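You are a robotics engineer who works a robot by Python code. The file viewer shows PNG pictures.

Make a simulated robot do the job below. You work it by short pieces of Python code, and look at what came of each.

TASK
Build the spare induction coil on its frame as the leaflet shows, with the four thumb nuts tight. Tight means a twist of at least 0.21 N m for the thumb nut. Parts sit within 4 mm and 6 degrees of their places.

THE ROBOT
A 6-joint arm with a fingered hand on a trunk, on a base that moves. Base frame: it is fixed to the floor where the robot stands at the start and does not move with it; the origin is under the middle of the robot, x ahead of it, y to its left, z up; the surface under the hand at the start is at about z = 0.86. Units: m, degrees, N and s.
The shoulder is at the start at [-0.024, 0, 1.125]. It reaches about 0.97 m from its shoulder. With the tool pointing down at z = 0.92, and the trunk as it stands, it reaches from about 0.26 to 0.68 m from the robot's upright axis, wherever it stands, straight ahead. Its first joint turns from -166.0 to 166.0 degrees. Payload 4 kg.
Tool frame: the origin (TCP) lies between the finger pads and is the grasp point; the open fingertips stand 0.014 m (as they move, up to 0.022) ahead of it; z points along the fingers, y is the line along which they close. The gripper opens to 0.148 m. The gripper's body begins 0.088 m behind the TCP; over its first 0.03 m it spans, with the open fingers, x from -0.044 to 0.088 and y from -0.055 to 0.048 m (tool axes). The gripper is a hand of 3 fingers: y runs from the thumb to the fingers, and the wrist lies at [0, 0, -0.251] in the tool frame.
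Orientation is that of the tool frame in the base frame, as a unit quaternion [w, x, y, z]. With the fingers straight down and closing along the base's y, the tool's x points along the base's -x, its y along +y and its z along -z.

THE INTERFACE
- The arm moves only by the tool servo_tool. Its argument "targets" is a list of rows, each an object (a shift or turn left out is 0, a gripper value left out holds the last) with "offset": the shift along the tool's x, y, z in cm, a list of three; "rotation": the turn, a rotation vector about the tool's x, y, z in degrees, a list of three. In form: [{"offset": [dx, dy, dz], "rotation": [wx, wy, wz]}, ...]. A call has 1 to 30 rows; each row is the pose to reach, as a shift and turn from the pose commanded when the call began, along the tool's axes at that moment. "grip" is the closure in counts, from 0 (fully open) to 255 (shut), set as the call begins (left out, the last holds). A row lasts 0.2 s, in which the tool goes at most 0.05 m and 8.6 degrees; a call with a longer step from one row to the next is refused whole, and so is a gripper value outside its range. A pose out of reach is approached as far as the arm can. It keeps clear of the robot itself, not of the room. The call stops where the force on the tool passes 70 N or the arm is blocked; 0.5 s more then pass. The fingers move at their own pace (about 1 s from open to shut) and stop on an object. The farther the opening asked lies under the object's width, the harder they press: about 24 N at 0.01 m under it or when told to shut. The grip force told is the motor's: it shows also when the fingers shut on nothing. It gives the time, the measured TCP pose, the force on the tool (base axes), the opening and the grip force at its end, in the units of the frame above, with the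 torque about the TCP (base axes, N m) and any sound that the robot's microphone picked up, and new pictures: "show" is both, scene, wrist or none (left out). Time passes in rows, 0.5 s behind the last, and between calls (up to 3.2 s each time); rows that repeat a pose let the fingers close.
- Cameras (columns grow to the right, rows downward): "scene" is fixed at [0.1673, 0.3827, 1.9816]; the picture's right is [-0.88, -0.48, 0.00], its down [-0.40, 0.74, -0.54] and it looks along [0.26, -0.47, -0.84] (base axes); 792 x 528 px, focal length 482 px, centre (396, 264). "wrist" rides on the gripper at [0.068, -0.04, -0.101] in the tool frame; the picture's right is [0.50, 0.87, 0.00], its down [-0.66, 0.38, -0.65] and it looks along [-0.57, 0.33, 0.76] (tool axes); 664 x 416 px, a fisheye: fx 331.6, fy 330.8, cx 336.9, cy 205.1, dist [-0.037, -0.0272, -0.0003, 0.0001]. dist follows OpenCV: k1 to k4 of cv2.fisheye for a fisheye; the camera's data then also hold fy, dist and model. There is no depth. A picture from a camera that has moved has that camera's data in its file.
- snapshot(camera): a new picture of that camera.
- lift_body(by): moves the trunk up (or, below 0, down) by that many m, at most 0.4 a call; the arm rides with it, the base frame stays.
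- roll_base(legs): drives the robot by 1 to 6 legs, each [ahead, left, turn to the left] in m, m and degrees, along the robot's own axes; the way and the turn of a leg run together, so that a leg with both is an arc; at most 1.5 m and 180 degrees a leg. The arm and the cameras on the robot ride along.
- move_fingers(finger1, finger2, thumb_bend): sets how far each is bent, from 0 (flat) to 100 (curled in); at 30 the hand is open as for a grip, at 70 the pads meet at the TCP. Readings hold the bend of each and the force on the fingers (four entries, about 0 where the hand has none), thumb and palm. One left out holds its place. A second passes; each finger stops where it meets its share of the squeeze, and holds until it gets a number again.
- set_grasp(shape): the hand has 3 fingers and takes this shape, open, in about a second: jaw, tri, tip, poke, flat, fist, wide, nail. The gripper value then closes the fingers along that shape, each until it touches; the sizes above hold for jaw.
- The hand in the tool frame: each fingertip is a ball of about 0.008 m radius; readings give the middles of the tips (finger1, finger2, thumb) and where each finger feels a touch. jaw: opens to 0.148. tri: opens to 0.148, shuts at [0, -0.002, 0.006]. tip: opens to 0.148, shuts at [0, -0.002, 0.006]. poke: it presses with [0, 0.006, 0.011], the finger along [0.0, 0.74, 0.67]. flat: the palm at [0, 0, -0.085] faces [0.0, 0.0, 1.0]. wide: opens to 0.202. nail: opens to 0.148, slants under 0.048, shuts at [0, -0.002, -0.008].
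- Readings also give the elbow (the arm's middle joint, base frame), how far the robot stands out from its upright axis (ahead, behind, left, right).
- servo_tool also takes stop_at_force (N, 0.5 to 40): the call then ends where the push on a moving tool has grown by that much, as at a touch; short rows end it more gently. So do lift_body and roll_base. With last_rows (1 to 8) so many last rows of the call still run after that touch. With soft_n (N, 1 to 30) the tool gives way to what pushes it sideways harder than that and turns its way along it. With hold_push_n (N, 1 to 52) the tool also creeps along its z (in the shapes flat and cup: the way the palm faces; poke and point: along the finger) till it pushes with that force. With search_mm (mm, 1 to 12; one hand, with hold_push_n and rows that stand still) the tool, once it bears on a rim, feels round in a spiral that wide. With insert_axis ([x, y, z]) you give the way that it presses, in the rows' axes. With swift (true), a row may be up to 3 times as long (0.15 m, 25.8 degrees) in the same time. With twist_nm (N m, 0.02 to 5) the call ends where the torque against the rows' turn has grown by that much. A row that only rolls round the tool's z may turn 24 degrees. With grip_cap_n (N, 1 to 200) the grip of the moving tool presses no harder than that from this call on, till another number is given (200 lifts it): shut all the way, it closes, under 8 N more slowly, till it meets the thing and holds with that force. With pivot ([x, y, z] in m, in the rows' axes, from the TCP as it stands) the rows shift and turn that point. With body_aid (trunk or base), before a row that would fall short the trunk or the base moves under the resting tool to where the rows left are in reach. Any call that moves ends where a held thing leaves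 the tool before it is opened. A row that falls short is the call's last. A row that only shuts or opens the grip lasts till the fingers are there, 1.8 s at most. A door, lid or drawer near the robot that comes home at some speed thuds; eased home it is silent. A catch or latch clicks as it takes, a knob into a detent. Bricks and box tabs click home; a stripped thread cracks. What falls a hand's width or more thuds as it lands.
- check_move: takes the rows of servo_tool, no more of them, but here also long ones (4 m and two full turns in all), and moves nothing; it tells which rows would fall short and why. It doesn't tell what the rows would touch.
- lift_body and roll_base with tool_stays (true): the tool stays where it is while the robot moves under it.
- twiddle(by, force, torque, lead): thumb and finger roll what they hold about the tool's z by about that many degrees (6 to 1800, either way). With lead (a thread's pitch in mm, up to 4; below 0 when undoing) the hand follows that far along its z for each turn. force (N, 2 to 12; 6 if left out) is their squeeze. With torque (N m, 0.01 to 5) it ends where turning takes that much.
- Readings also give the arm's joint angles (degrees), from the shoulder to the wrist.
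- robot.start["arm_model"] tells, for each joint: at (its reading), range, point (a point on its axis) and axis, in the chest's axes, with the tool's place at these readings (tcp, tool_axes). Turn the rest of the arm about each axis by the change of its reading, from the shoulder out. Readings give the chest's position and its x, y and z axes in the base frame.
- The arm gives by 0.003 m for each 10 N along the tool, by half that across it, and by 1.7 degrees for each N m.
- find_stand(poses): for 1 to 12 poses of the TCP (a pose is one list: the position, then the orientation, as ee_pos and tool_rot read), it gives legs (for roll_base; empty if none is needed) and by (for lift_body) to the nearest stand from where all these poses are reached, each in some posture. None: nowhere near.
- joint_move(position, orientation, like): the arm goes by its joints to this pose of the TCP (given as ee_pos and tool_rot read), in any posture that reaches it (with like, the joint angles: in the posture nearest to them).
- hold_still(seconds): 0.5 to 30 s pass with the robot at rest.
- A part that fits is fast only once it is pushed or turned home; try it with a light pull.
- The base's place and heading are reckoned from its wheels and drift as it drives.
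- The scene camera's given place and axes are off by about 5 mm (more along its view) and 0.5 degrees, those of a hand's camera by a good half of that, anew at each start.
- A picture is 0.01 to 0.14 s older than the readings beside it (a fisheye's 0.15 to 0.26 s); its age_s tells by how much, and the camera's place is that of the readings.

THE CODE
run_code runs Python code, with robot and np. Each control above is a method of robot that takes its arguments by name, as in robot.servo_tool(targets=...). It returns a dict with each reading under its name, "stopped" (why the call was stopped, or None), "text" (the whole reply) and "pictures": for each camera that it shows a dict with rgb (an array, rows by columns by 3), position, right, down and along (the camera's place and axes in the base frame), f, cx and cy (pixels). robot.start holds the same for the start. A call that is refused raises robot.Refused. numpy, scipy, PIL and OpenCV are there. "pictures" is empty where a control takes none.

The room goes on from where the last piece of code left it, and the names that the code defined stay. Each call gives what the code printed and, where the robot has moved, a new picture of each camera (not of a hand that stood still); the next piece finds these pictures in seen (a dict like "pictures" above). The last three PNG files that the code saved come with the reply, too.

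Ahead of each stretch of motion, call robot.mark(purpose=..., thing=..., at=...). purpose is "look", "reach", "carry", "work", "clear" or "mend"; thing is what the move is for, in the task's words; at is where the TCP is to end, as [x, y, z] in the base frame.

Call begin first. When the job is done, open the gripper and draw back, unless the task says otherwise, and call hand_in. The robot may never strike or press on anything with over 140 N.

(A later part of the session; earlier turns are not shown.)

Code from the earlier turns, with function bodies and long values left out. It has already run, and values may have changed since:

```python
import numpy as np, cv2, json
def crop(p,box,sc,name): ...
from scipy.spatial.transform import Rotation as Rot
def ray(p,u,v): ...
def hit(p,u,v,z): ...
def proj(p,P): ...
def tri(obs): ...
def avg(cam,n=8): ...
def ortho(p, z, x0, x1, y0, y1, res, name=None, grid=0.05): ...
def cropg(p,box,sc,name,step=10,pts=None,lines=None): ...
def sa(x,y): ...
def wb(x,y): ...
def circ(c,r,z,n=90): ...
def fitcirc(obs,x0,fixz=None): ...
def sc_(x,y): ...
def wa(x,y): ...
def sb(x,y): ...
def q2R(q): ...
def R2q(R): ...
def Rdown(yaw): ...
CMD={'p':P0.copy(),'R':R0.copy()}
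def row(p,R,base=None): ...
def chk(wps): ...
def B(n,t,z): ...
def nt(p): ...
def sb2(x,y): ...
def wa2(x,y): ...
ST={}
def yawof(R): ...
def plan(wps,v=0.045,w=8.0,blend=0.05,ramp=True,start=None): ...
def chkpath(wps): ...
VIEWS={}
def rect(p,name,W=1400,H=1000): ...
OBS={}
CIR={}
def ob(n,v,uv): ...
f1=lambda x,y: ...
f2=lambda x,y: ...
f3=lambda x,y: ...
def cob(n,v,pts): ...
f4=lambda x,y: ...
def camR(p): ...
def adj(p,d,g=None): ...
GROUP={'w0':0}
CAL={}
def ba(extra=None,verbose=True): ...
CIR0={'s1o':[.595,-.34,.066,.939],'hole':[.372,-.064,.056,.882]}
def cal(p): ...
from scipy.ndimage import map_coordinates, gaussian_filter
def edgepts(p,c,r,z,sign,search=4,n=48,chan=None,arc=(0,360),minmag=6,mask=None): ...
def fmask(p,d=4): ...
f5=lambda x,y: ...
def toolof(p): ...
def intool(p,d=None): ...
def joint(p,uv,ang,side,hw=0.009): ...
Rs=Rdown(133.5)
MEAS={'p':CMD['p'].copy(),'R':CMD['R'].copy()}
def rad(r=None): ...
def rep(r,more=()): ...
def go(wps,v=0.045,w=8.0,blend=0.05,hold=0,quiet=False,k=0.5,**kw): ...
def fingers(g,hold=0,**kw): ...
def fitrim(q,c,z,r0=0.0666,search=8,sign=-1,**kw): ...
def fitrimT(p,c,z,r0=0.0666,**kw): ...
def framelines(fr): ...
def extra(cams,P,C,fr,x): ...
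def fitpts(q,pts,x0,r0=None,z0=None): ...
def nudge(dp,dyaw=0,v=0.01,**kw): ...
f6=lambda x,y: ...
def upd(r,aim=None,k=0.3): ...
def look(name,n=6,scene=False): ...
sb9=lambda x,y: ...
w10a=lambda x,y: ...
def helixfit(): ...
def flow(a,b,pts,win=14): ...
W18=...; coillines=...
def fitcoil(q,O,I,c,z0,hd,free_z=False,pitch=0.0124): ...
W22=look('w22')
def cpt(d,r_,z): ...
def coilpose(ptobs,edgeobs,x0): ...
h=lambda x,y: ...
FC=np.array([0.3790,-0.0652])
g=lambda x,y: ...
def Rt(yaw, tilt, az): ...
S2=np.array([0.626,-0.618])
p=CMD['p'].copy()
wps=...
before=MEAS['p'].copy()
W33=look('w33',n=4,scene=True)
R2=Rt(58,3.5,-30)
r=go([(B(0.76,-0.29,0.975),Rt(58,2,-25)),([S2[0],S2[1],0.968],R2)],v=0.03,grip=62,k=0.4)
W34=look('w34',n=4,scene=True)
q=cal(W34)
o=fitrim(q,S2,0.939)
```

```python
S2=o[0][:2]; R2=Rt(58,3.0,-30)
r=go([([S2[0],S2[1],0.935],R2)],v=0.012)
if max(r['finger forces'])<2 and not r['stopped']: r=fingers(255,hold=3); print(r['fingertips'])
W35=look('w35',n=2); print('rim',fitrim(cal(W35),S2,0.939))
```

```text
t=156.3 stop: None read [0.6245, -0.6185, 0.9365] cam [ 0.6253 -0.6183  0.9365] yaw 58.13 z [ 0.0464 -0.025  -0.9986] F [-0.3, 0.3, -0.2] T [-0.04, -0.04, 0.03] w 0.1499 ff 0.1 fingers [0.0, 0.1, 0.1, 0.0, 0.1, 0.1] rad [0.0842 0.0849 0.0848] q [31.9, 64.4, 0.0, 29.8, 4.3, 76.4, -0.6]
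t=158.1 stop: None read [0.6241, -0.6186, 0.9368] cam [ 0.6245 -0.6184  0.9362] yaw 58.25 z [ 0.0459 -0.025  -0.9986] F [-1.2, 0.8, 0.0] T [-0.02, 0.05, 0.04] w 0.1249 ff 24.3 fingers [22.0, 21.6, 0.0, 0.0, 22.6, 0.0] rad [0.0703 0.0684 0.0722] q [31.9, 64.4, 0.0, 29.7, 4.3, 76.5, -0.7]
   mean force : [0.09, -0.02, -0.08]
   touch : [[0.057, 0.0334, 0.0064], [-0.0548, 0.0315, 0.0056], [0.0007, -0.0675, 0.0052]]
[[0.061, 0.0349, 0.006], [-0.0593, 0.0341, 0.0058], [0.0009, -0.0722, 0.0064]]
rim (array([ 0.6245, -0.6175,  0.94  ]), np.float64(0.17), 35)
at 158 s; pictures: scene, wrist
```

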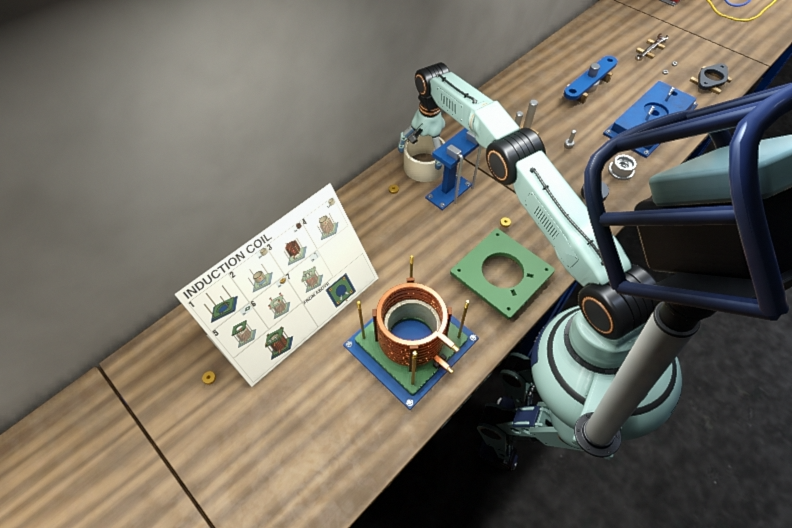

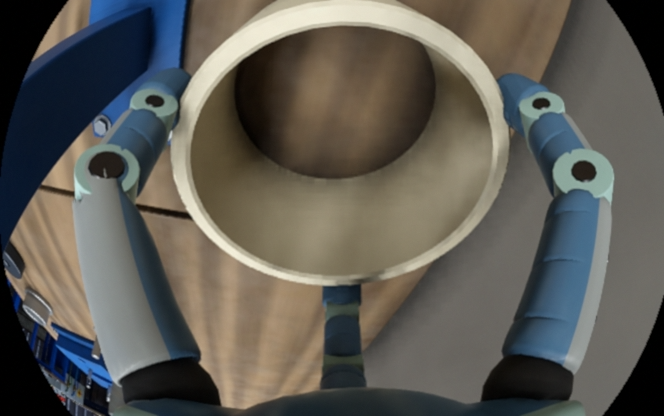

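```python
def Rz(a): return Rot.from_euler('z',a,degrees=True).as_matrix()
RG=MEAS['R'].copy(); CMD['R']=RG.copy()
rim0=fitrimT(W35,[0,0],-0.0035)[0]; print(rim0)
robot.mark(purpose='carry',thing='second sleeve',at=[0.379,-0.065,1.037])
r=go([([S2[0],S2[1],0.968],RG),(B(0.76,-0.27,0.972),Rz(6)@RG),(B(0.71,-0.19,0.98),Rz(10)@RG)],v=0.03,blend=0.02,k=0.3)
W36=look('w36',n=1); rim1=fitrimT(W36,[0,0],-0.0035)[0]; print(rim1)
if not r['stopped'] and abs(rim1[2]-rim0[2])<0.0015:
    Rp=Rz(46.5)@RG
    r=go([(B(0.58,-0.15,1.175),Rz(25)@RG),([FC[0],FC[1],1.175],Rp),([FC[0],FC[1],1.12],Rp)],v=0.038,blend=0.04,k=0.5)
    W37=look('w37',n=4,scene=True); print(fitrimT(W37,[0,0],-0.0035))
    cropg(cal(W37),(0,0,664,416),2,'a.png',step=50,lines=coillines(FC,1.0278,164.5)[:2]+[circ(FC,0.0583,0.962)]+framelines(CAL['fr']));
```

```text
[ 0.0003 -0.0033 -0.0034]
t=160.8 stop: None read [0.6312, -0.3778, 0.9781] cam [ 0.6316 -0.3769  0.9784] yaw 67.98 z [ 0.0456 -0.0166 -0.9988] F [0.0, 0.1, -5.8] T [0.01, 0.0, -0.02] w 0.1249 ff 23.9 fingers [23.7, 22.9, 0.0, 0.0, 21.7, 0.0] rad [0.0707 0.0688 0.0705] q [12.5, 40.3, 0.0, 68.6, 1.5, 60.9, 9.0]
   touch : [[0.0569, 0.0334, 0.0061], [-0.0552, 0.0327, 0.0052], [0.0012, -0.0657, 0.005]]
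[-0.0009 -0.0015 -0.0017]
at 161 s; pictures: scene, wrist
```

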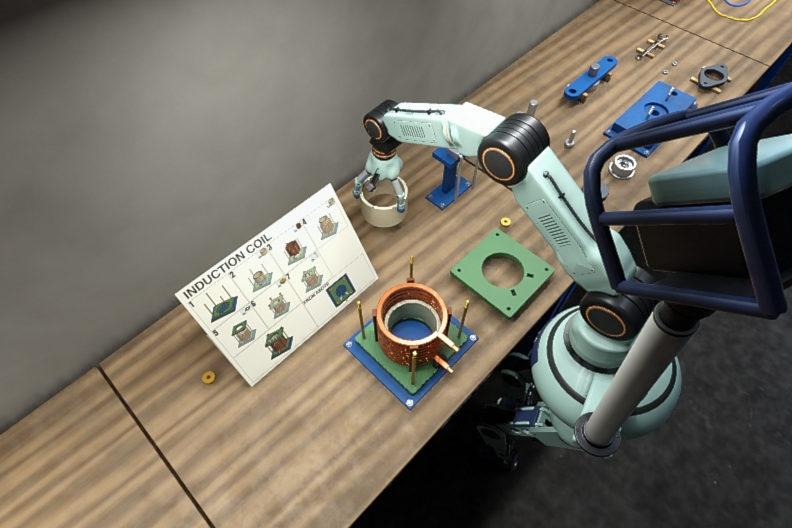

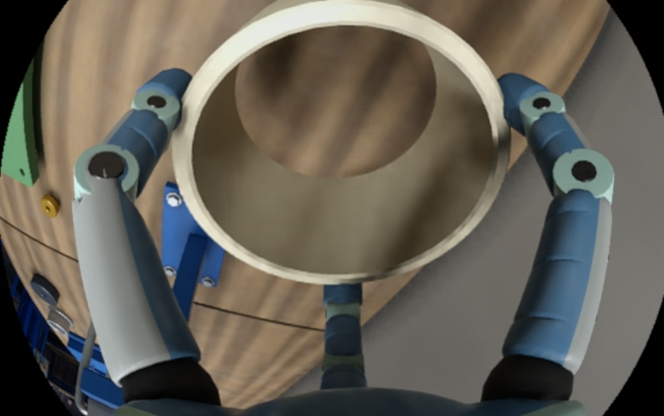

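```python
def prof(p,u=None,v=None,rng=(0,10)):
    g=p['rgb'].astype(float).mean(2); s_=g[rng[0]:rng[1],u-2:u+3].mean(1) if u is not None else g[v-2:v+3,rng[0]:rng[1]].mean(0)
    d=np.abs(np.gradient(gaussian_filter(s_,0.8))); i=d.argmax(); w=np.clip(d-0.6*d[i],0,None); w[np.abs(np.arange(len(d))-i)>2]=0
    return round(rng[0]+w@np.arange(len(d))/w.sum(),2)
for p in (W35,W36): print(prof(p,u=341,rng=(275,295)),prof(p,u=341,rng=(18,35)),prof(p,u=341,rng=(168,188)),prof(p,v=160,rng=(165,182)),prof(p,v=160,rng=(500,515)))
```

```text
284.5 25.04 178.32 170.51 507.5
283.26 24.54 171.97 172.21 509.48
at 161 s; pictures: none, as the robot has not moved
```

```python
Rp=Rz(46.5)@RG
r=go([(B(0.58,-0.15,1.178),Rz(25)@RG),([FC[0],FC[1],1.178],Rp),([FC[0],FC[1],1.12],Rp)],v=0.038,blend=0.04,k=0.5)
W37=look('w37',n=4,scene=True); p=W37; print(prof(p,u=341,rng=(275,295)),prof(p,u=341,rng=(18,35)),prof(p,v=160,rng=(165,182)),prof(p,v=160,rng=(500,515)))
q=cal(W37); top=fitrim(q,MEAS['p'][:2],MEAS['p'][2]+0.003); print(top)
cropg(q,(0,0,664,416),2,'a.png',step=50,lines=coillines(FC,1.0278,164.5)[:2]+[circ(FC,0.0583,0.962),circ(top[0],0.0583,top[0][2]-0.078)]+framelines(CAL['fr']));
```

```text
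t=164.8 stop: None read [0.3811, -0.0631, 1.118] cam [ 0.381  -0.0632  1.1183] yaw 104.63 z [ 0.0501  0.016  -0.9986] F [0.0, 0.3, -5.8] T [0.0, -0.01, 0.02] w 0.1247 ff 24.1 fingers [25.0, 22.6, 0.1, 0.1, 20.8, 0.0] rad [0.0707 0.0688 0.0705] q [-27.8, -0.5, 0.0, 110.9, -4.7, 60.0, 15.2]
   touch : [[0.0572, 0.0335, 0.0061], [-0.0549, 0.0337, 0.0059], [0.0008, -0.0659, 0.0047]]
283.41 25.47 174.93 509.41
(array([ 0.3818, -0.0619,  1.1212]), np.float64(0.17), 26)
at 165 s; pictures: scene, wrist, a.png
```

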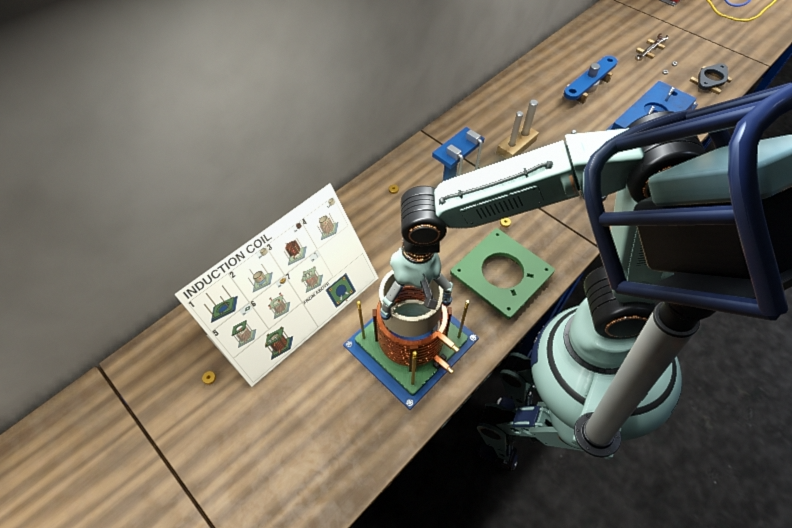

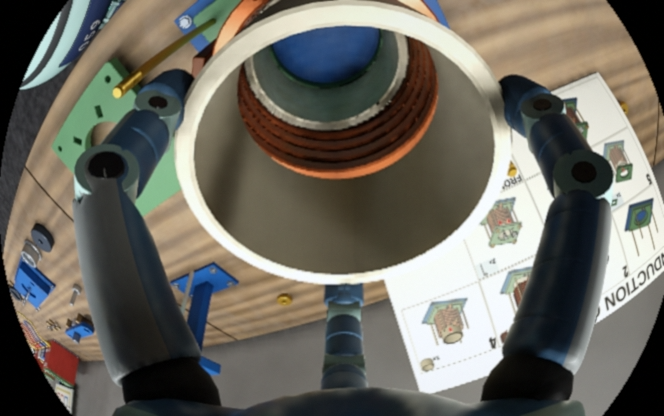

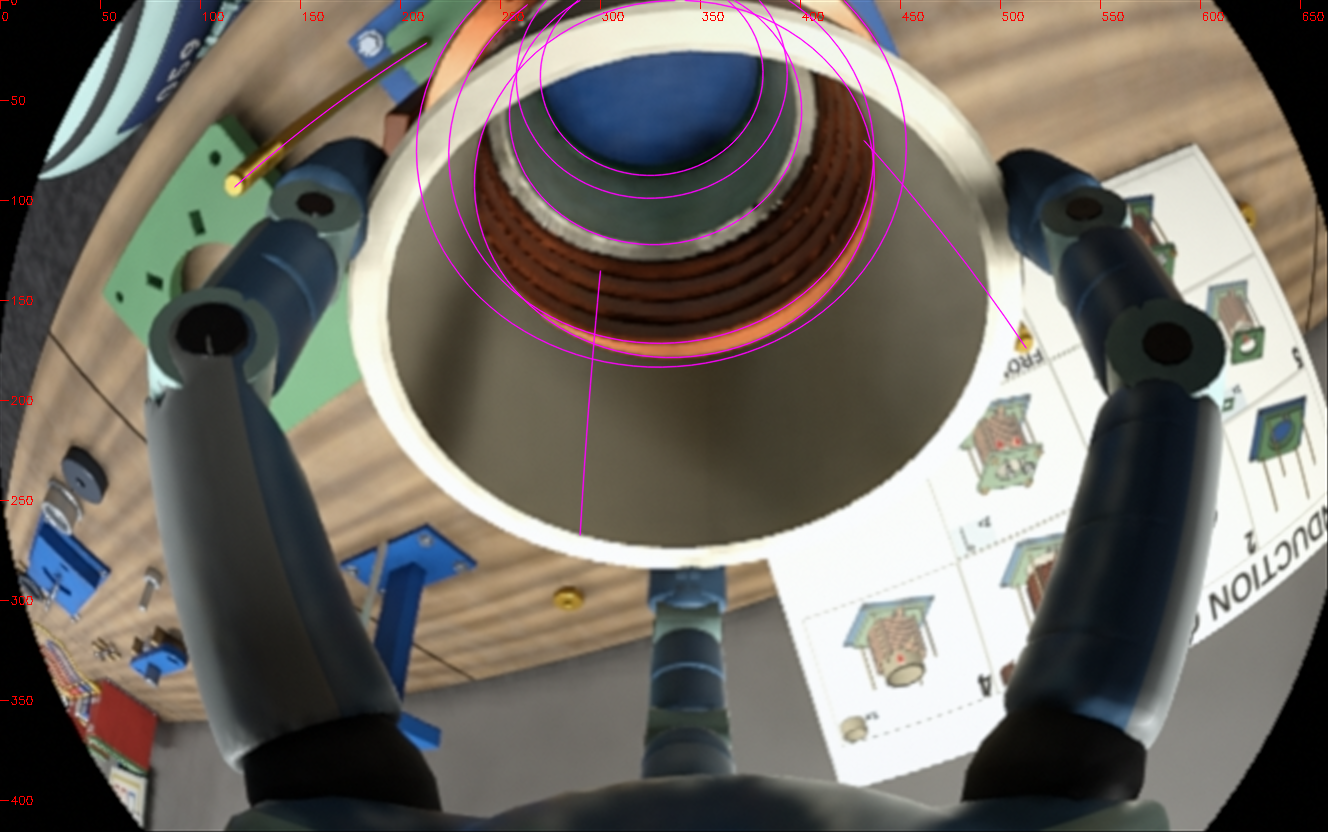

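```python
e=edgepts(q,FC,0.0583,0.962,+1,search=4,arc=(-150,60),n=30,minmag=6); print('sleeve1',fitpts(q,e,[.379,-.065,.058,.962],z0=0.962,r0=0.0583),fitpts(q,e,[.379,-.065,.058,.962],r0=0.0583))
cropg(q,(190,0,470,200),4.5,'a.png',step=20)
qs=adj(VIEWS['w33_s'],CAL['ds'])
cropg(qs,(350,260,480,390),9,'b.png',lines=coillines(FC,1.0278,164.5)[:2]+[circ(FC,0.0583,0.962)]);
```

```text
sleeve1 (array([ 0.3772, -0.066 ,  0.0583,  0.962 ]), np.float64(0.18), 29) (array([ 0.378 , -0.0667,  0.0583,  0.9602]), np.float64(0.07), 29)
at 165 s; pictures: a.png, b.png
```

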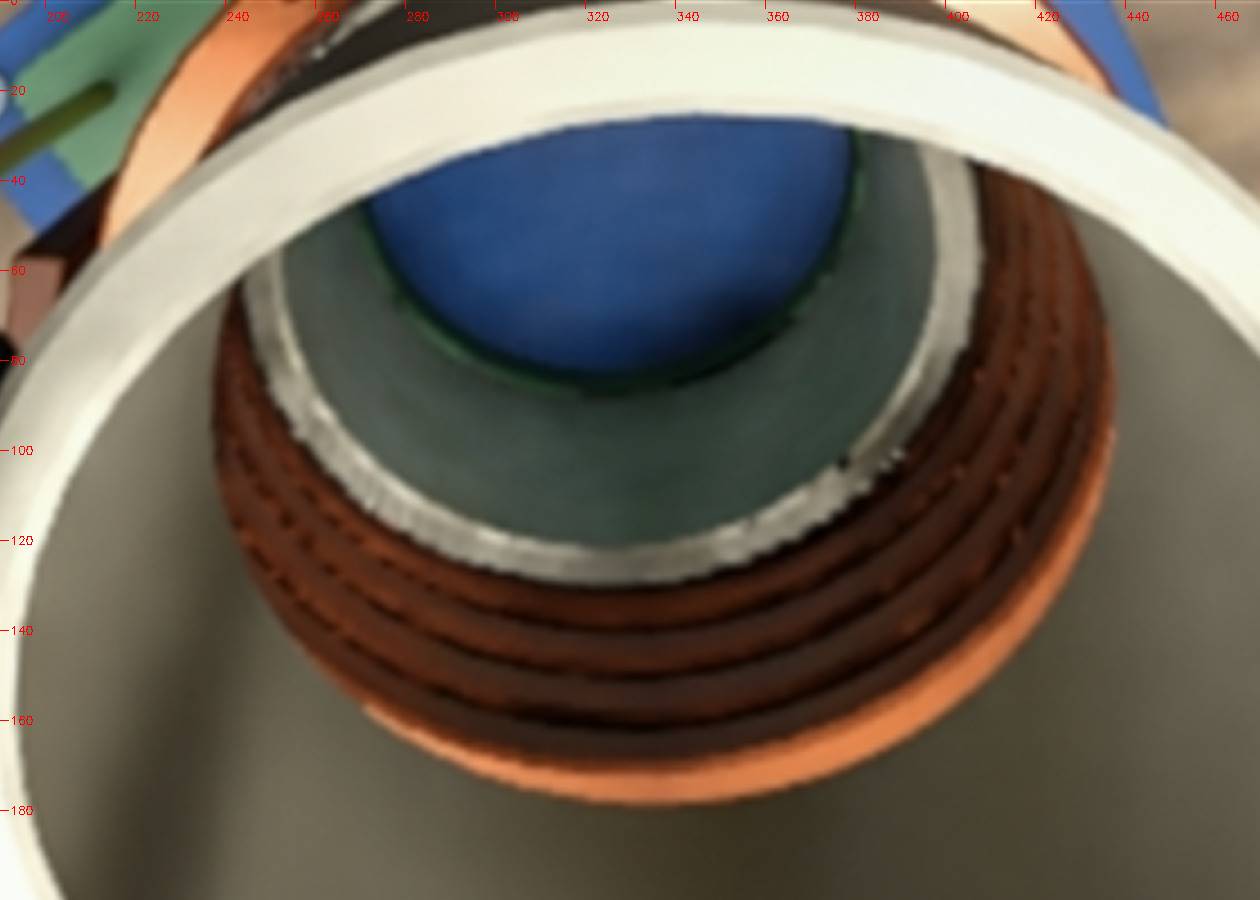

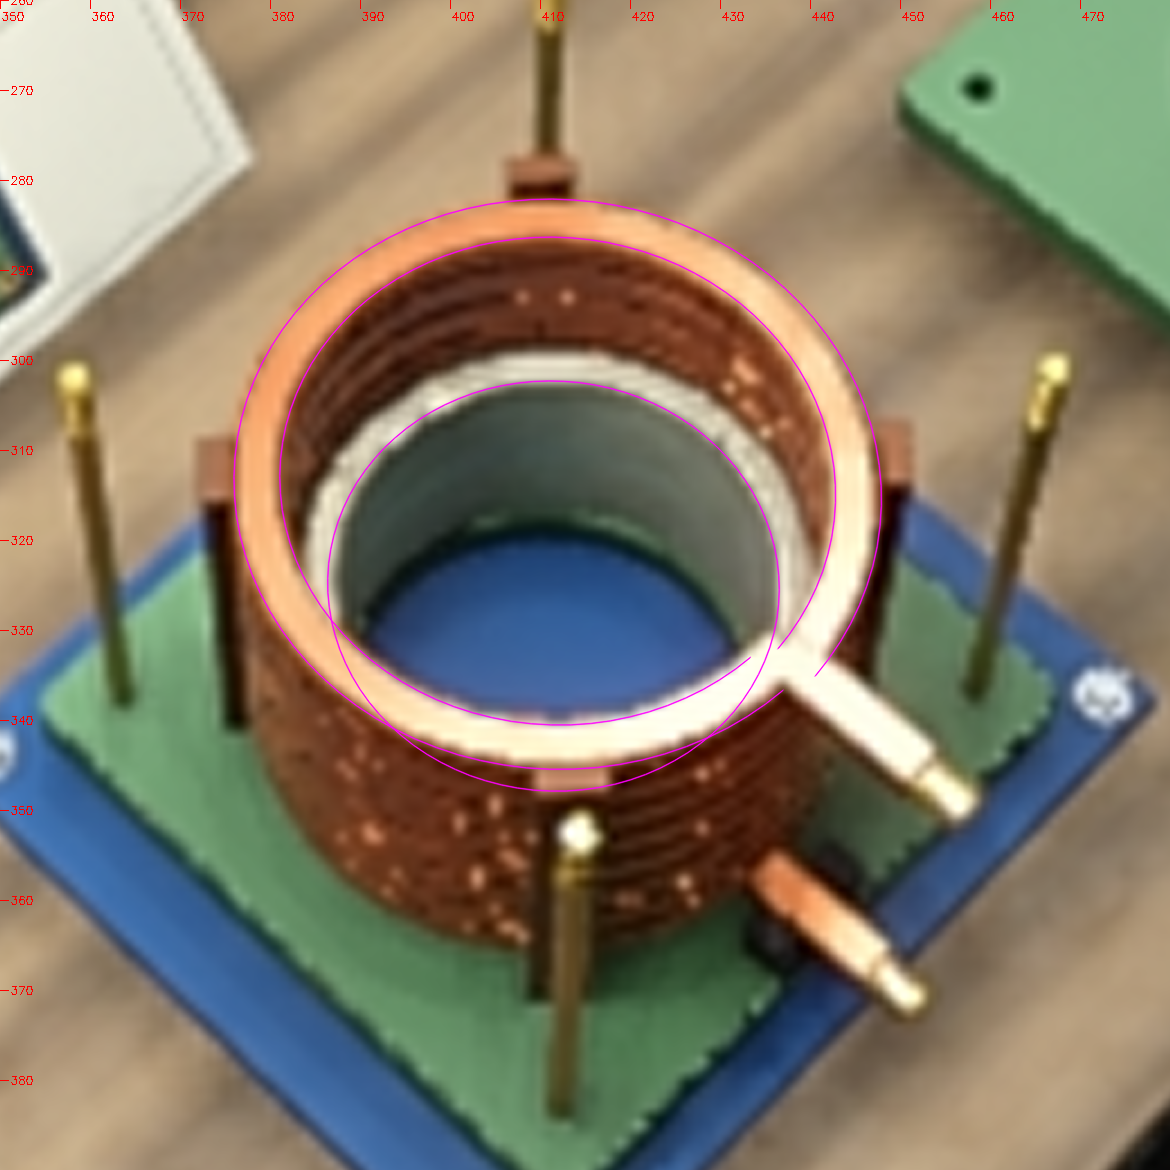

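```python
g=lambda x,y:(190+x/4.5,y/4.5)
bt=fitpts(q,[g(*a) for a in [(212,410),(258,590),(370,714),(520,786),(660,804),(850,762),(1020,640),(1114,400),(1072,230)]],[.38,-.062,.058,1.043],r0=0.0583); print(bt)
cen=(bt[0][:2]+top[0][:2])/2; dd=np.array([0.3778,-0.0662])-cen; print(dd)
tgt=MEAS['p'][:2]+dd
r=nudge([dd[0],dd[1],-0.008],quiet=True); e=tgt-MEAS['p'][:2]; print('left',e)
r=go([(CMD['p']+[e[0]*.5,e[1]*.5,-0.004],CMD['R']),(CMD['p']+[e[0]*.5,e[1]*.5,-0.08],CMD['R'])],v=0.005,k=0,stop_at_force=6); print(r['fingertips'])
W38=look('w38',n=4,scene=True); q=cal(W38); print(fitrim(q,MEAS['p'][:2],MEAS['p'][2]+0.003))
```

```text
(array([ 0.3817, -0.0617,  0.0583,  1.0436]), np.float64(0.1), 9)
[-0.00395 -0.0044 ]
left [-2.29436498e-05  1.92988062e-04]
t=169.4 stop: stopped in row 18: the force on the tool changed by as much as was asked; the commanded pose now lies on the row's line, as far along as the tool got read [0.3764, -0.0697, 1.0401] cam [ 0.3763 -0.0686  1.0405] yaw 104.61 z [ 0.0476  0.016  -0.9987] F [1.2, -0.1, -4.8] T [-0.05, 0.04, -0.03] w 0.125 ff 24.1 fingers [25.5, 23.2, 0.0, 0.0, 18.4, 0.0] rad [0.0715 0.0686 0.0707] q [-26.7, 4.3, 0.0, 119.1, -5.3, 47.0, 15.4]
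   touch : [[0.0576, 0.035, 0.0058], [-0.0542, 0.0352, 0.0057], [0.0013, -0.0654, 0.0065]]
   stopped in row 18 : the force on the tool changed by as much as was asked; the commanded pose now lies on the row's line, as far along as the tool got
[[0.0613, 0.0368, 0.0057], [-0.0582, 0.0364, 0.0061], [-0.0007, -0.0707, 0.0077]]
(array([ 0.3777, -0.0665,  1.0437]), np.float64(0.1), 31)
at 169 s; pictures: scene, wrist
```

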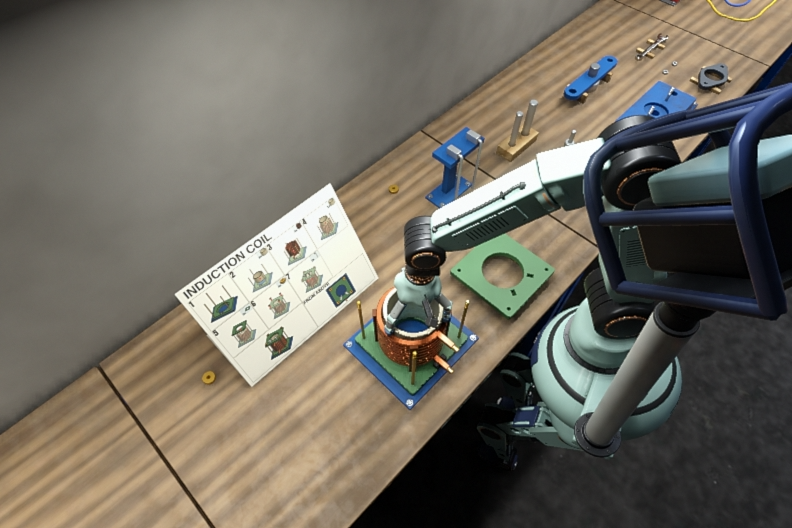

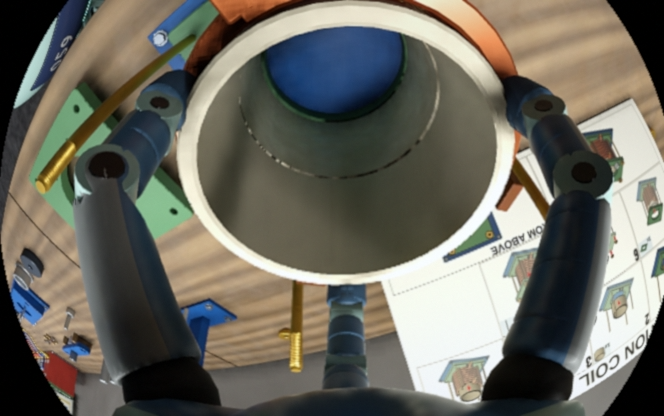

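```python
r=nudge([0,0,-0.002],hold=2)
robot.mark(purpose='clear',thing='second sleeve',at=[0.378,-0.067,1.12])
r=fingers(72)
W39=look('w39',n=4,scene=True); q=cal(W39); print(fitrim(q,MEAS['p'][:2],MEAS['p'][2]+0.003))
cropg(q,(0,0,664,416),2,'a.png',step=50,lines=framelines(CAL['fr'])[2:]);
```

```text
t=170.2 stop: None read [0.3763, -0.0698, 1.0396] cam [ 0.3762 -0.0687  1.0401] yaw 104.62 z [ 0.0464  0.0148 -0.9988] F [1.6, 1.2, -0.1] T [-0.1, 0.18, 0.02] w 0.125 ff 24.2 fingers [25.8, 23.7, 0.1, 0.0, 17.8, 0.0] rad [0.0715 0.0686 0.0707] q [-26.7, 4.4, 0.0, 119.1, -5.3, 47.0, 15.5]
   mean force : [1.03, 0.81, -0.68]
   touch : [[0.0569, 0.0346, 0.0062], [-0.054, 0.0347, 0.0059], [0.0006, -0.065, 0.0058]]
t=171.8 stop: None read [0.3764, -0.0697, 1.0399] cam [ 0.3763 -0.0686  1.0403] yaw 104.62 z [ 0.0464  0.0147 -0.9988] F [-0.6, 0.0, 0.3] T [0.0, -0.02, 0.03] w 0.1443 ff 0.0 fingers [0.0, 0.1, 0.0, 0.0, 0.0, 0.0] rad [0.0804 0.0807 0.0811] q [-26.7, 4.4, 0.0, 119.0, -5.3, 47.1, 15.4]
   mean force : [-0.06, 0.3, -0.98]
(array([ 0.3777, -0.0667,  1.0434]), np.float64(0.16), 35)
at 172 s; pictures: scene, wrist, a.png
```

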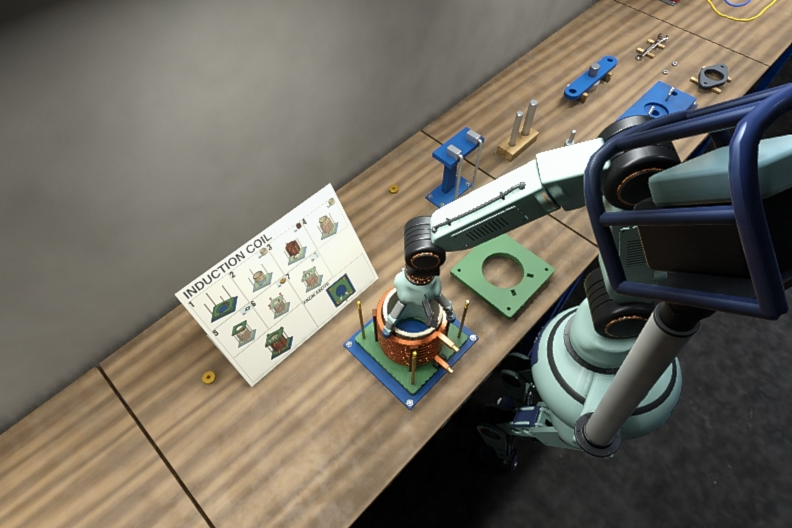

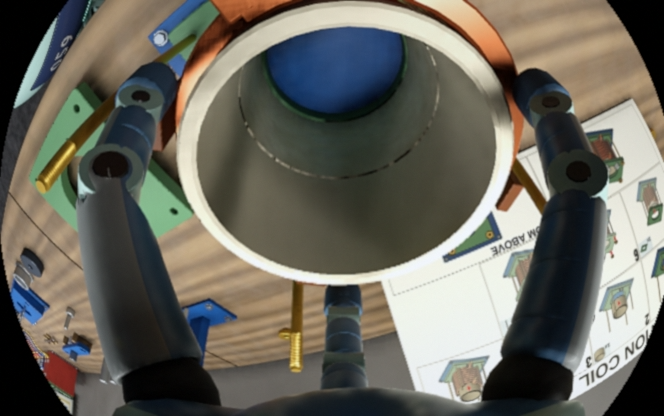

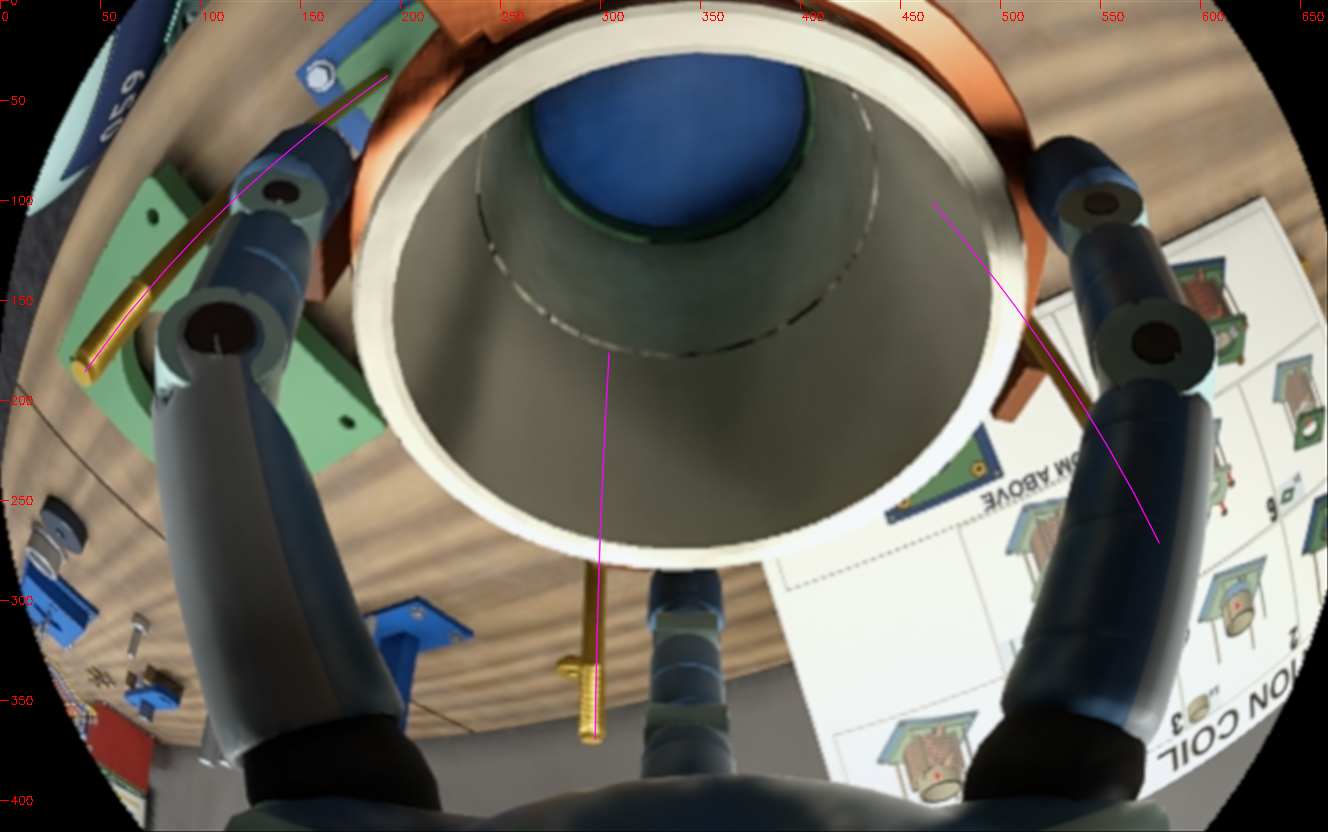

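```python
CMD['p'],CMD['R']=MEAS['p'].copy(),MEAS['R'].copy()
p=CMD['p'].copy()
r=go([([p[0],p[1],1.09],CMD['R']),([0.372,-0.075,1.14],Rs)],v=0.035,blend=0.03,k=0.5)
W40=look('w40',n=6,scene=True)
PL=np.array([0.2578,-0.3536])
print(chkpath([([PL[0],PL[1],1.1],Rs),([PL[0],PL[1],0.95],Rs),([PL[0],PL[1],0.888],Rs)]))
cropg(cal(W40),(0,0,664,416),2,'a.png',step=50,lines=framelines(CAL['fr'])[2:]+[circ(FC,0.0664,1.0434)]);
```

```text
t=173.6 stop: None read [0.3706, -0.076, 1.1377] cam [ 0.3707 -0.0753  1.1377] yaw 133.33 z [ 7.e-03  5.e-04 -1.e+00] F [-0.8, 1.2, -0.1] T [0.02, 0.03, 0.02] w 0.1443 ff 0.1 fingers [0.0, 0.0, 0.1, 0.0, 0.1, 0.0] rad [0.0807 0.0808 0.0811] q [-26.8, -1.9, 0.0, 109.1, -4.0, 65.7, -15.1]
would fall short: row 1, 2 (row 1: the arm would meet the robot's body; short by 0.008 m and 0.0 degrees; the last pose is in reach with the trunk moved by -0.05 m; with body_aid the robot looks for a place from which the rows are in reach)
at 174 s; pictures: scene, wrist, a.png
```

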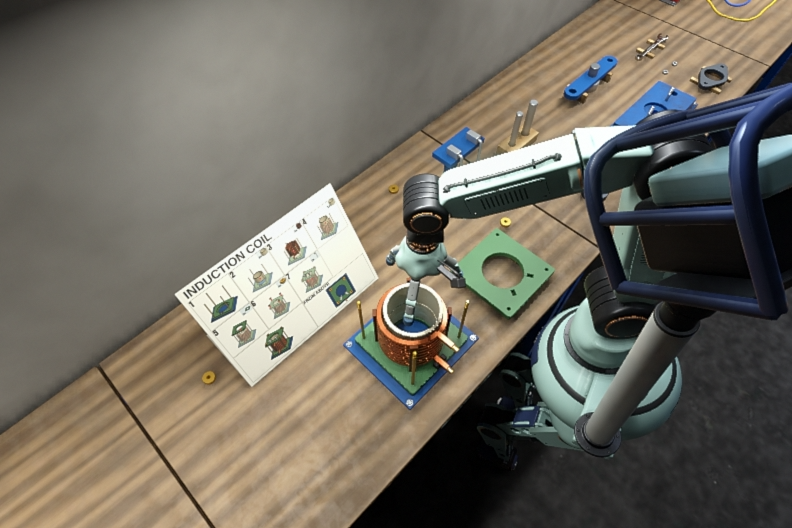

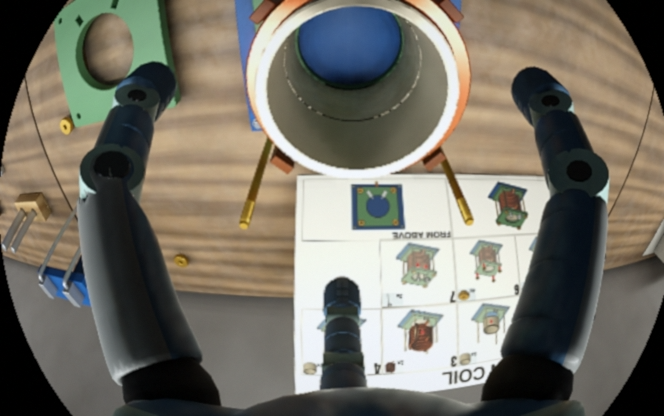

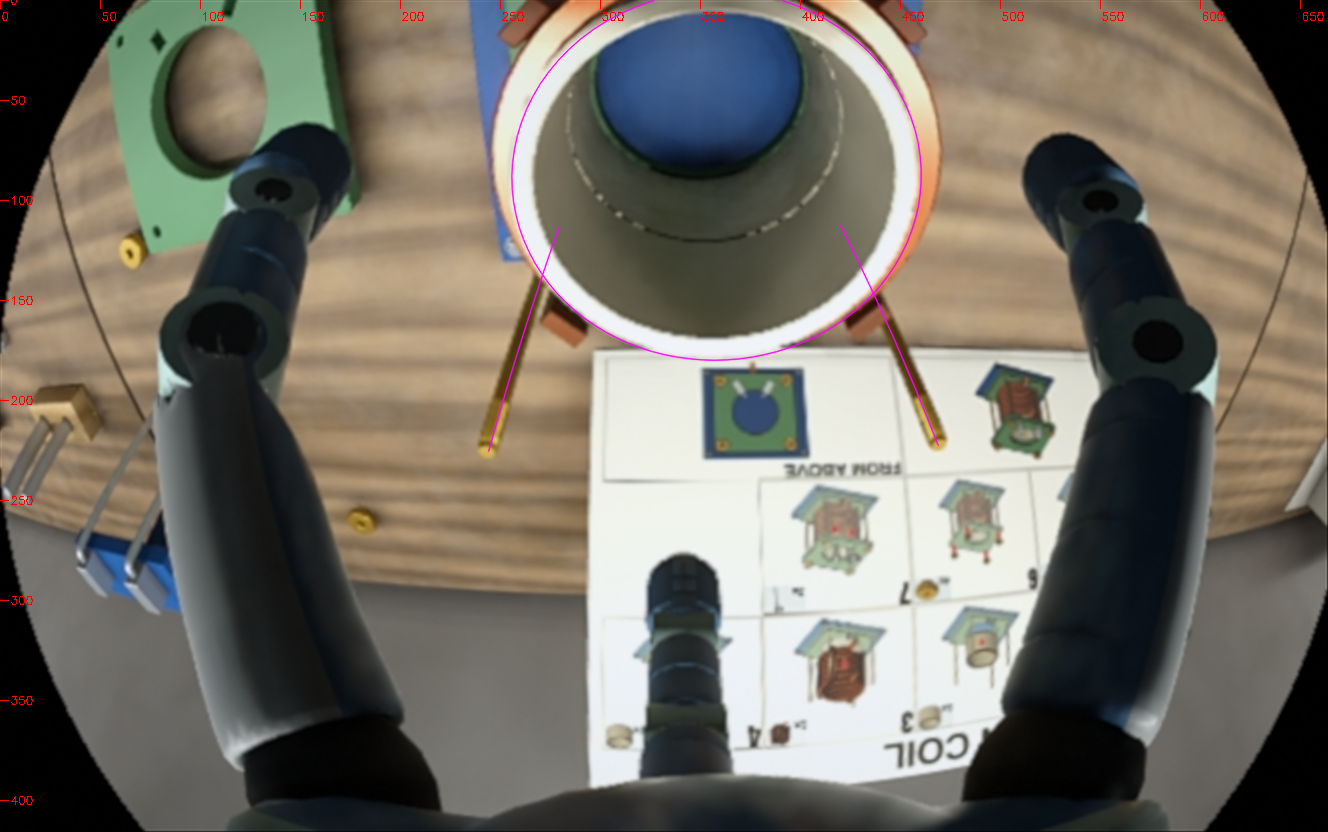

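```python
for ps in (43.5,89,133.5,179,223.5):
    R=Rdown(ps); print(ps,[chkpath([([0.33,-0.25,1.14],R),([PL[0],PL[1],z],R)])[:95] for z in (1.0,0.94,0.888)])
cropg(W40,(225,130,490,245),4.5,'a.png')
for nm,p,L in [('wide',W18,[(68,173),(81,95),(614.5,177),(610,102)]),('w22',W22,[(166,167),(187,103),(527,171),(489,109)])]:
    print(nm,'thumb PIP,DIP',joint(p,L[0],-np.pi/2,0),joint(p,L[1],-np.pi/2,0,0.008),'f1',joint(p,L[2],np.pi/6,0),joint(p,L[3],np.pi/6,0,0.008),'tips',[np.round([np.hypot(*t[:2]),t[2]],4) for t in p['tips'][[2,0]]])
```

```text
43.5 ['every row is in reach', 'every row is in reach', 'would fall short: row 2 (row 2: joint 3 at its end (1 is at the shoulder); short by 0.012 m and']
89 ['every row is in reach', 'every row is in reach', 'every row is in reach']
133.5 ['every row is in reach', 'every row is in reach', 'every row is in reach']
179 ['every row is in reach', 'every row is in reach', 'every row is in reach']
223.5 ['every row is in reach', 'every row is in reach', 'would fall short: row 2 (row 2: joint 3 at its end (1 is at the shoulder); short by 0.012 m and']
wide thumb PIP,DIP [ 0.0765 -0.0577] [ 0.0954 -0.0287] f1 [ 0.0757 -0.0572] [ 0.0975 -0.0305] tips [array([ 0.1049, -0.0089]), array([ 0.1087, -0.0104])]
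w22 thumb PIP,DIP [ 0.0554 -0.0423] [ 0.0629 -0.01  ] f1 [ 0.0557 -0.043 ] [ 0.0587 -0.0086] tips [array([0.055 , 0.0119]), array([0.0596, 0.015 ])]
at 174 s; pictures: scene, wrist, a.png
```

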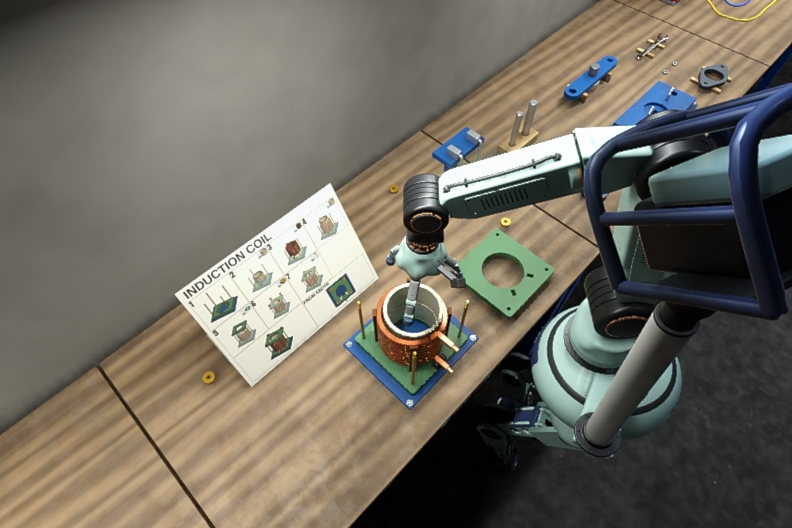

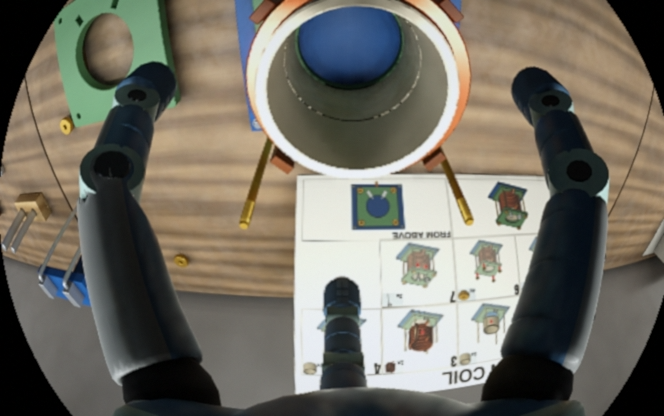

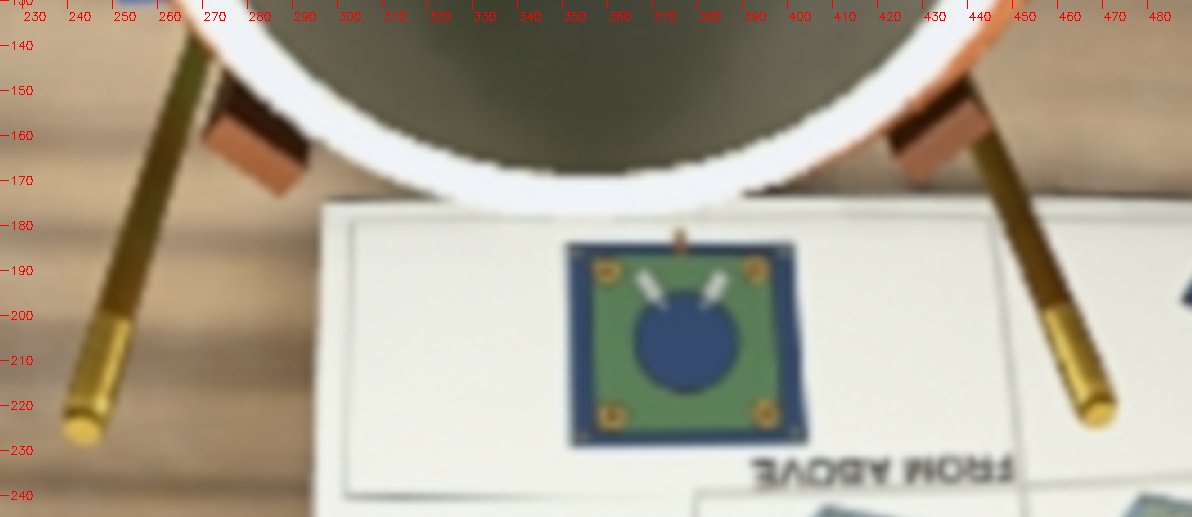

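```python
def blob(p,uv,r=5,dark=True,chan=(0,1,0)):
    g=p['rgb'].astype(float)@np.array(chan,float); u0,v0=uv
    for _ in range(4):
        U,V=np.meshgrid(np.arange(int(u0)-r-1,int(u0)+r+3),np.arange(int(v0)-r-1,int(v0)+r+3)); ok=(U>=0)&(V>=0)&(U<g.shape[1])&(V<g.shape[0]); G=g[np.clip(V,0,g.shape[0]-1),np.clip(U,0,g.shape[1]-1)]
        D=np.hypot(U-u0,V-v0); ring=G[(D>r-1)&(D<=r+.5)]; bg=np.median(ring); w=(bg-G) if dark else (G-bg); w=np.clip(w-0.3*w[D<=r].max(),0,None)*(D<=r)*ok
        u0,v0=(w*U).sum()/w.sum(),(w*V).sum()/w.sum()
    return (round(u0,2),round(v0,2))
for v in ('w37','w39','w40','w33'): GROUP[v]=1
ob('rodBR_top','w40',(225+82/4.5,130+431/4.5)); ob('rodBL_top','w40',(225+1097/4.5,130+413/4.5))
ob('plateBR','w40',blob(W40,(78.3,116))); ob('plateFR','w40',blob(W40,(60,21),4)); ob('nutB','w40',blob(W40,(180.3,262),3,chan=(1,0,0))); ob('nutA','w40',blob(W40,(65,126.5),3,chan=(1,0,0)))
ob('rodFR_top','w37',(116.3,93)); ob('plateFL','w37',blob(W37,(107.5,79))); ob('plateFR','w37',blob(W37,(59.5,148.5),4)); ob('nutB','w37',blob(W37,(284,300),3,chan=(1,0,0))); ob('screwFR','w37',(185.3,22.3))
ob('rodFR_top','w39',(40.5,186)); ob('rodBR_top','w39',(296.3,369.5)); ob('plateFL','w39',blob(W39,(76.5,108),6)); ob('plateBL','w39',blob(W39,(174,211),6)); ob('screwFR','w39',(160,38))
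CIR0['s2']=[.378,-.066,.0583,1.0434]
for v in ('w39','w40'):
    q=cal(VIEWS[v]); cob('s2',v,edgepts(q,[.3778,-.0665],0.0583,1.0434,+1,search=4,n=24,minmag=10)); print(len(CIR['s2'][v]))
ba(extra)
q=cal(W40); print([np.round(hit(q,*OBS[k]['w40'],CAL['fr'][5]),4) for k in ('rodBR_top','rodBL_top')],fitpts(q,CIR['s2']['w40'],[.378,-.066,.058,1.043],z0=CAL['C']['s2'][3]))
robot.mark(purpose='reach',thing='top plate',at=[float(PL[0]),float(PL[1]),0.885])
r=go([([0.33,-0.22,1.135],Rs),([PL[0]+0.01,PL[1],1.04],Rs),([PL[0],PL[1],0.96],Rs)],v=0.042,k=0.4,grip=140)
W41=look('w41',n=4)
aim=(CMD['p'].copy(),CMD['R'].copy()); r=upd(robot.set_grasp(shape='flat'),aim,0); rep(r); print(r['fingertips'],r['bend'])
W42=look('w42',n=4,scene=True)
```

```text
24
24
code15:63: RuntimeWarning: invalid value encountered in divide
  u0=proj(cams[v],q); tt=proj(cams[v],q+1e-3*np.array([-d[1],d[0],0]))-u0; tt/=np.linalg.norm(tt); e.append(tt[0]*(uv[1]-u0[1])-tt[1]*(uv[0]-u0[0]))
cost 60.2 n 498 wrist d mm [-2.9  3.2  2. ] +- [0.3 2.4 2.8] deg [-0.19  0.13 -0.24] scene [ 2.7 -3.6  2.7] [ 0.16 -0.48 -0.12] stand [[-0.0009 -0.0007 -0.    ]
 [ 0.0008  0.0003  0.0003]]
frame [ 0.3787 -0.0655 -0.2711  0.0823  0.8908  1.0752] deg -15.53 +- [0.7 0.5 1.8 0.2 3.7 3.7]
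screwFR [ 0.2482 -0.1479  0.8718]
screwFL [0.3093 0.0728 0.8718]
screwBR [ 0.4486 -0.2035  0.872 ]
pegR [ 0.2865 -0.0534  0.9046]
pegL [ 0.2938 -0.0289  0.9049]
plateBL [ 0.3584 -0.2968  0.8941]
plateBR [ 0.3148 -0.4546  0.8938]
plateFL [ 0.2003 -0.2528  0.8941]
nutA [ 0.3144 -0.5232  0.876 ]
nutB [ 0.6601 -0.4794  0.875 ]
screwBL [0.51   0.0169 0.8715]
plateFR [ 0.1565 -0.4104  0.8944]
nutC [ 0.8019 -0.1918  0.8846]
nutD [0.753  0.2517 0.8774]
s1o [ 0.6054 -0.3406  0.0664  0.9393]
hole [ 0.3787 -0.0656  0.0559  0.8836]
s2 [ 0.3777 -0.0655  0.0578  1.0444]
{('rodFL_top', 'w0'): [0.0, -1.0], ('rodBL_top', 'w1'): [0.3, 1.2], ('rodBR_top', 'w1'): [0.3, 1.5], ('hole', 'w1'): [-0.0, -0.0, -0.4, -1.7]}
[array([ 0.4358, -0.1675,  1.0752]), array([ 0.4791, -0.0085,  1.0752])] (array([ 0.3769, -0.0658,  0.0579,  1.0444]), np.float64(0.05), 24)
t=176.3 stop: None read [0.2578, -0.3552, 0.9596] cam [ 0.2578 -0.3538  0.9602] yaw 133.30 z [ 3.e-04  4.e-04 -1.e+00] F [-0.2, 0.3, 0.5] T [0.01, 0.05, 0.0] w 0.091 ff 0.0 fingers [0.0, 0.0, 0.0, 0.1, 0.0, 0.1] rad [0.0525 0.054  0.0533] q [25.1, -1.0, 0.0, 144.9, 6.6, 29.4, -73.9]
t=177.2 stop: None read [0.258, -0.3552, 0.9595] cam [ 0.2579 -0.3539  0.96  ] yaw 133.30 z [ 1.4e-03 -4.0e-04 -1.0e+00] F [-0.8, -0.7, -0.6] T [0.02, 0.02, 0.0] w 0.0 ff 0.1 fingers [0.0, 0.1, 0.0, 0.0, 0.1, 0.0] rad [0.0225 0.0218 0.0309] q [25.1, -1.0, 0.0, 144.9, 6.5, 29.3, -73.8]
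[[0.017, 0.0148, 0.0151], [-0.0194, 0.01, 0.0151], [-0.0002, 0.0309, -0.0084]] [59.0, 59.0, 76.0]
at 177 s; pictures: scene, wrist
```

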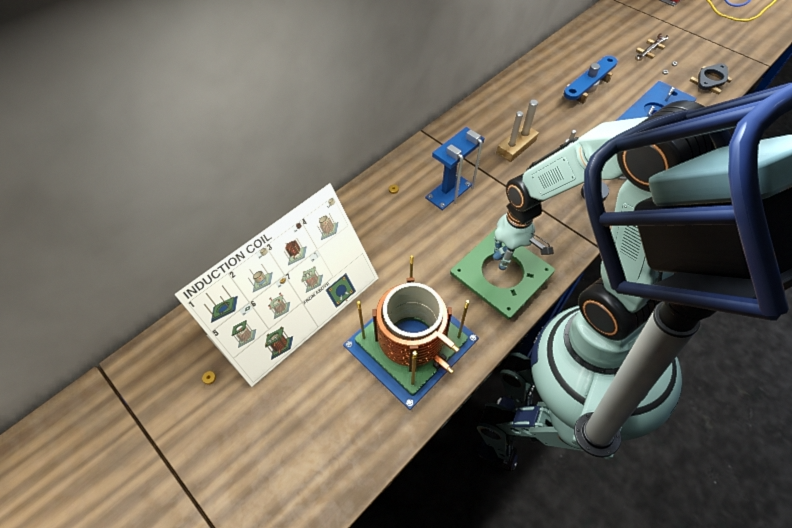

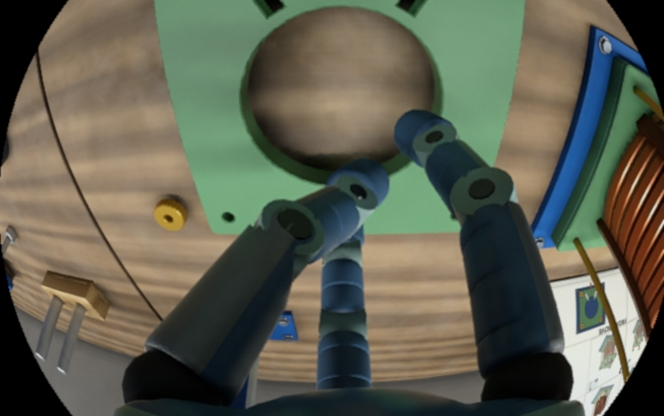

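```python
for p in (W41,W42):
    q=cal(p); e=edgepts(q,PL,0.056,0.894,+1,search=5,chan=(-1,1,0),mask=fmask(q,3),minmag=3,arc=(100,230),n=20)+edgepts(q,PL,0.056,0.894,+1,search=5,chan=(0,1,0),mask=fmask(q,3),minmag=5,arc=(-120,90),n=36)
    print(fitpts(q,e,[PL[0],PL[1],.056,.894],z0=0.894),fitpts(q,e,[PL[0],PL[1],.056,.894],r0=0.056))
cropg(cal(W41),(130,0,560,260),2.8,'a.png',step=20,lines=[circ(PL,0.056,0.894),circ(PL,0.056,0.884)])
for z in (0.885,0.877): print(z,chkpath([([PL[0],PL[1],z],Rs)])[:100])
```

```text
(array([ 0.2558, -0.3529,  0.056 ,  0.894 ]), np.float64(0.14), 53) (array([ 0.2558, -0.3529,  0.056 ,  0.894 ]), np.float64(0.14), 53)
(array([ 0.2565, -0.3539,  0.0563,  0.894 ]), np.float64(0.18), 40) (array([ 0.2561, -0.3538,  0.056 ,  0.8949]), np.float64(0.18), 40)
0.885 every row is in reach
0.877 every row is in reach
at 177 s; pictures: scene, wrist, a.png
```

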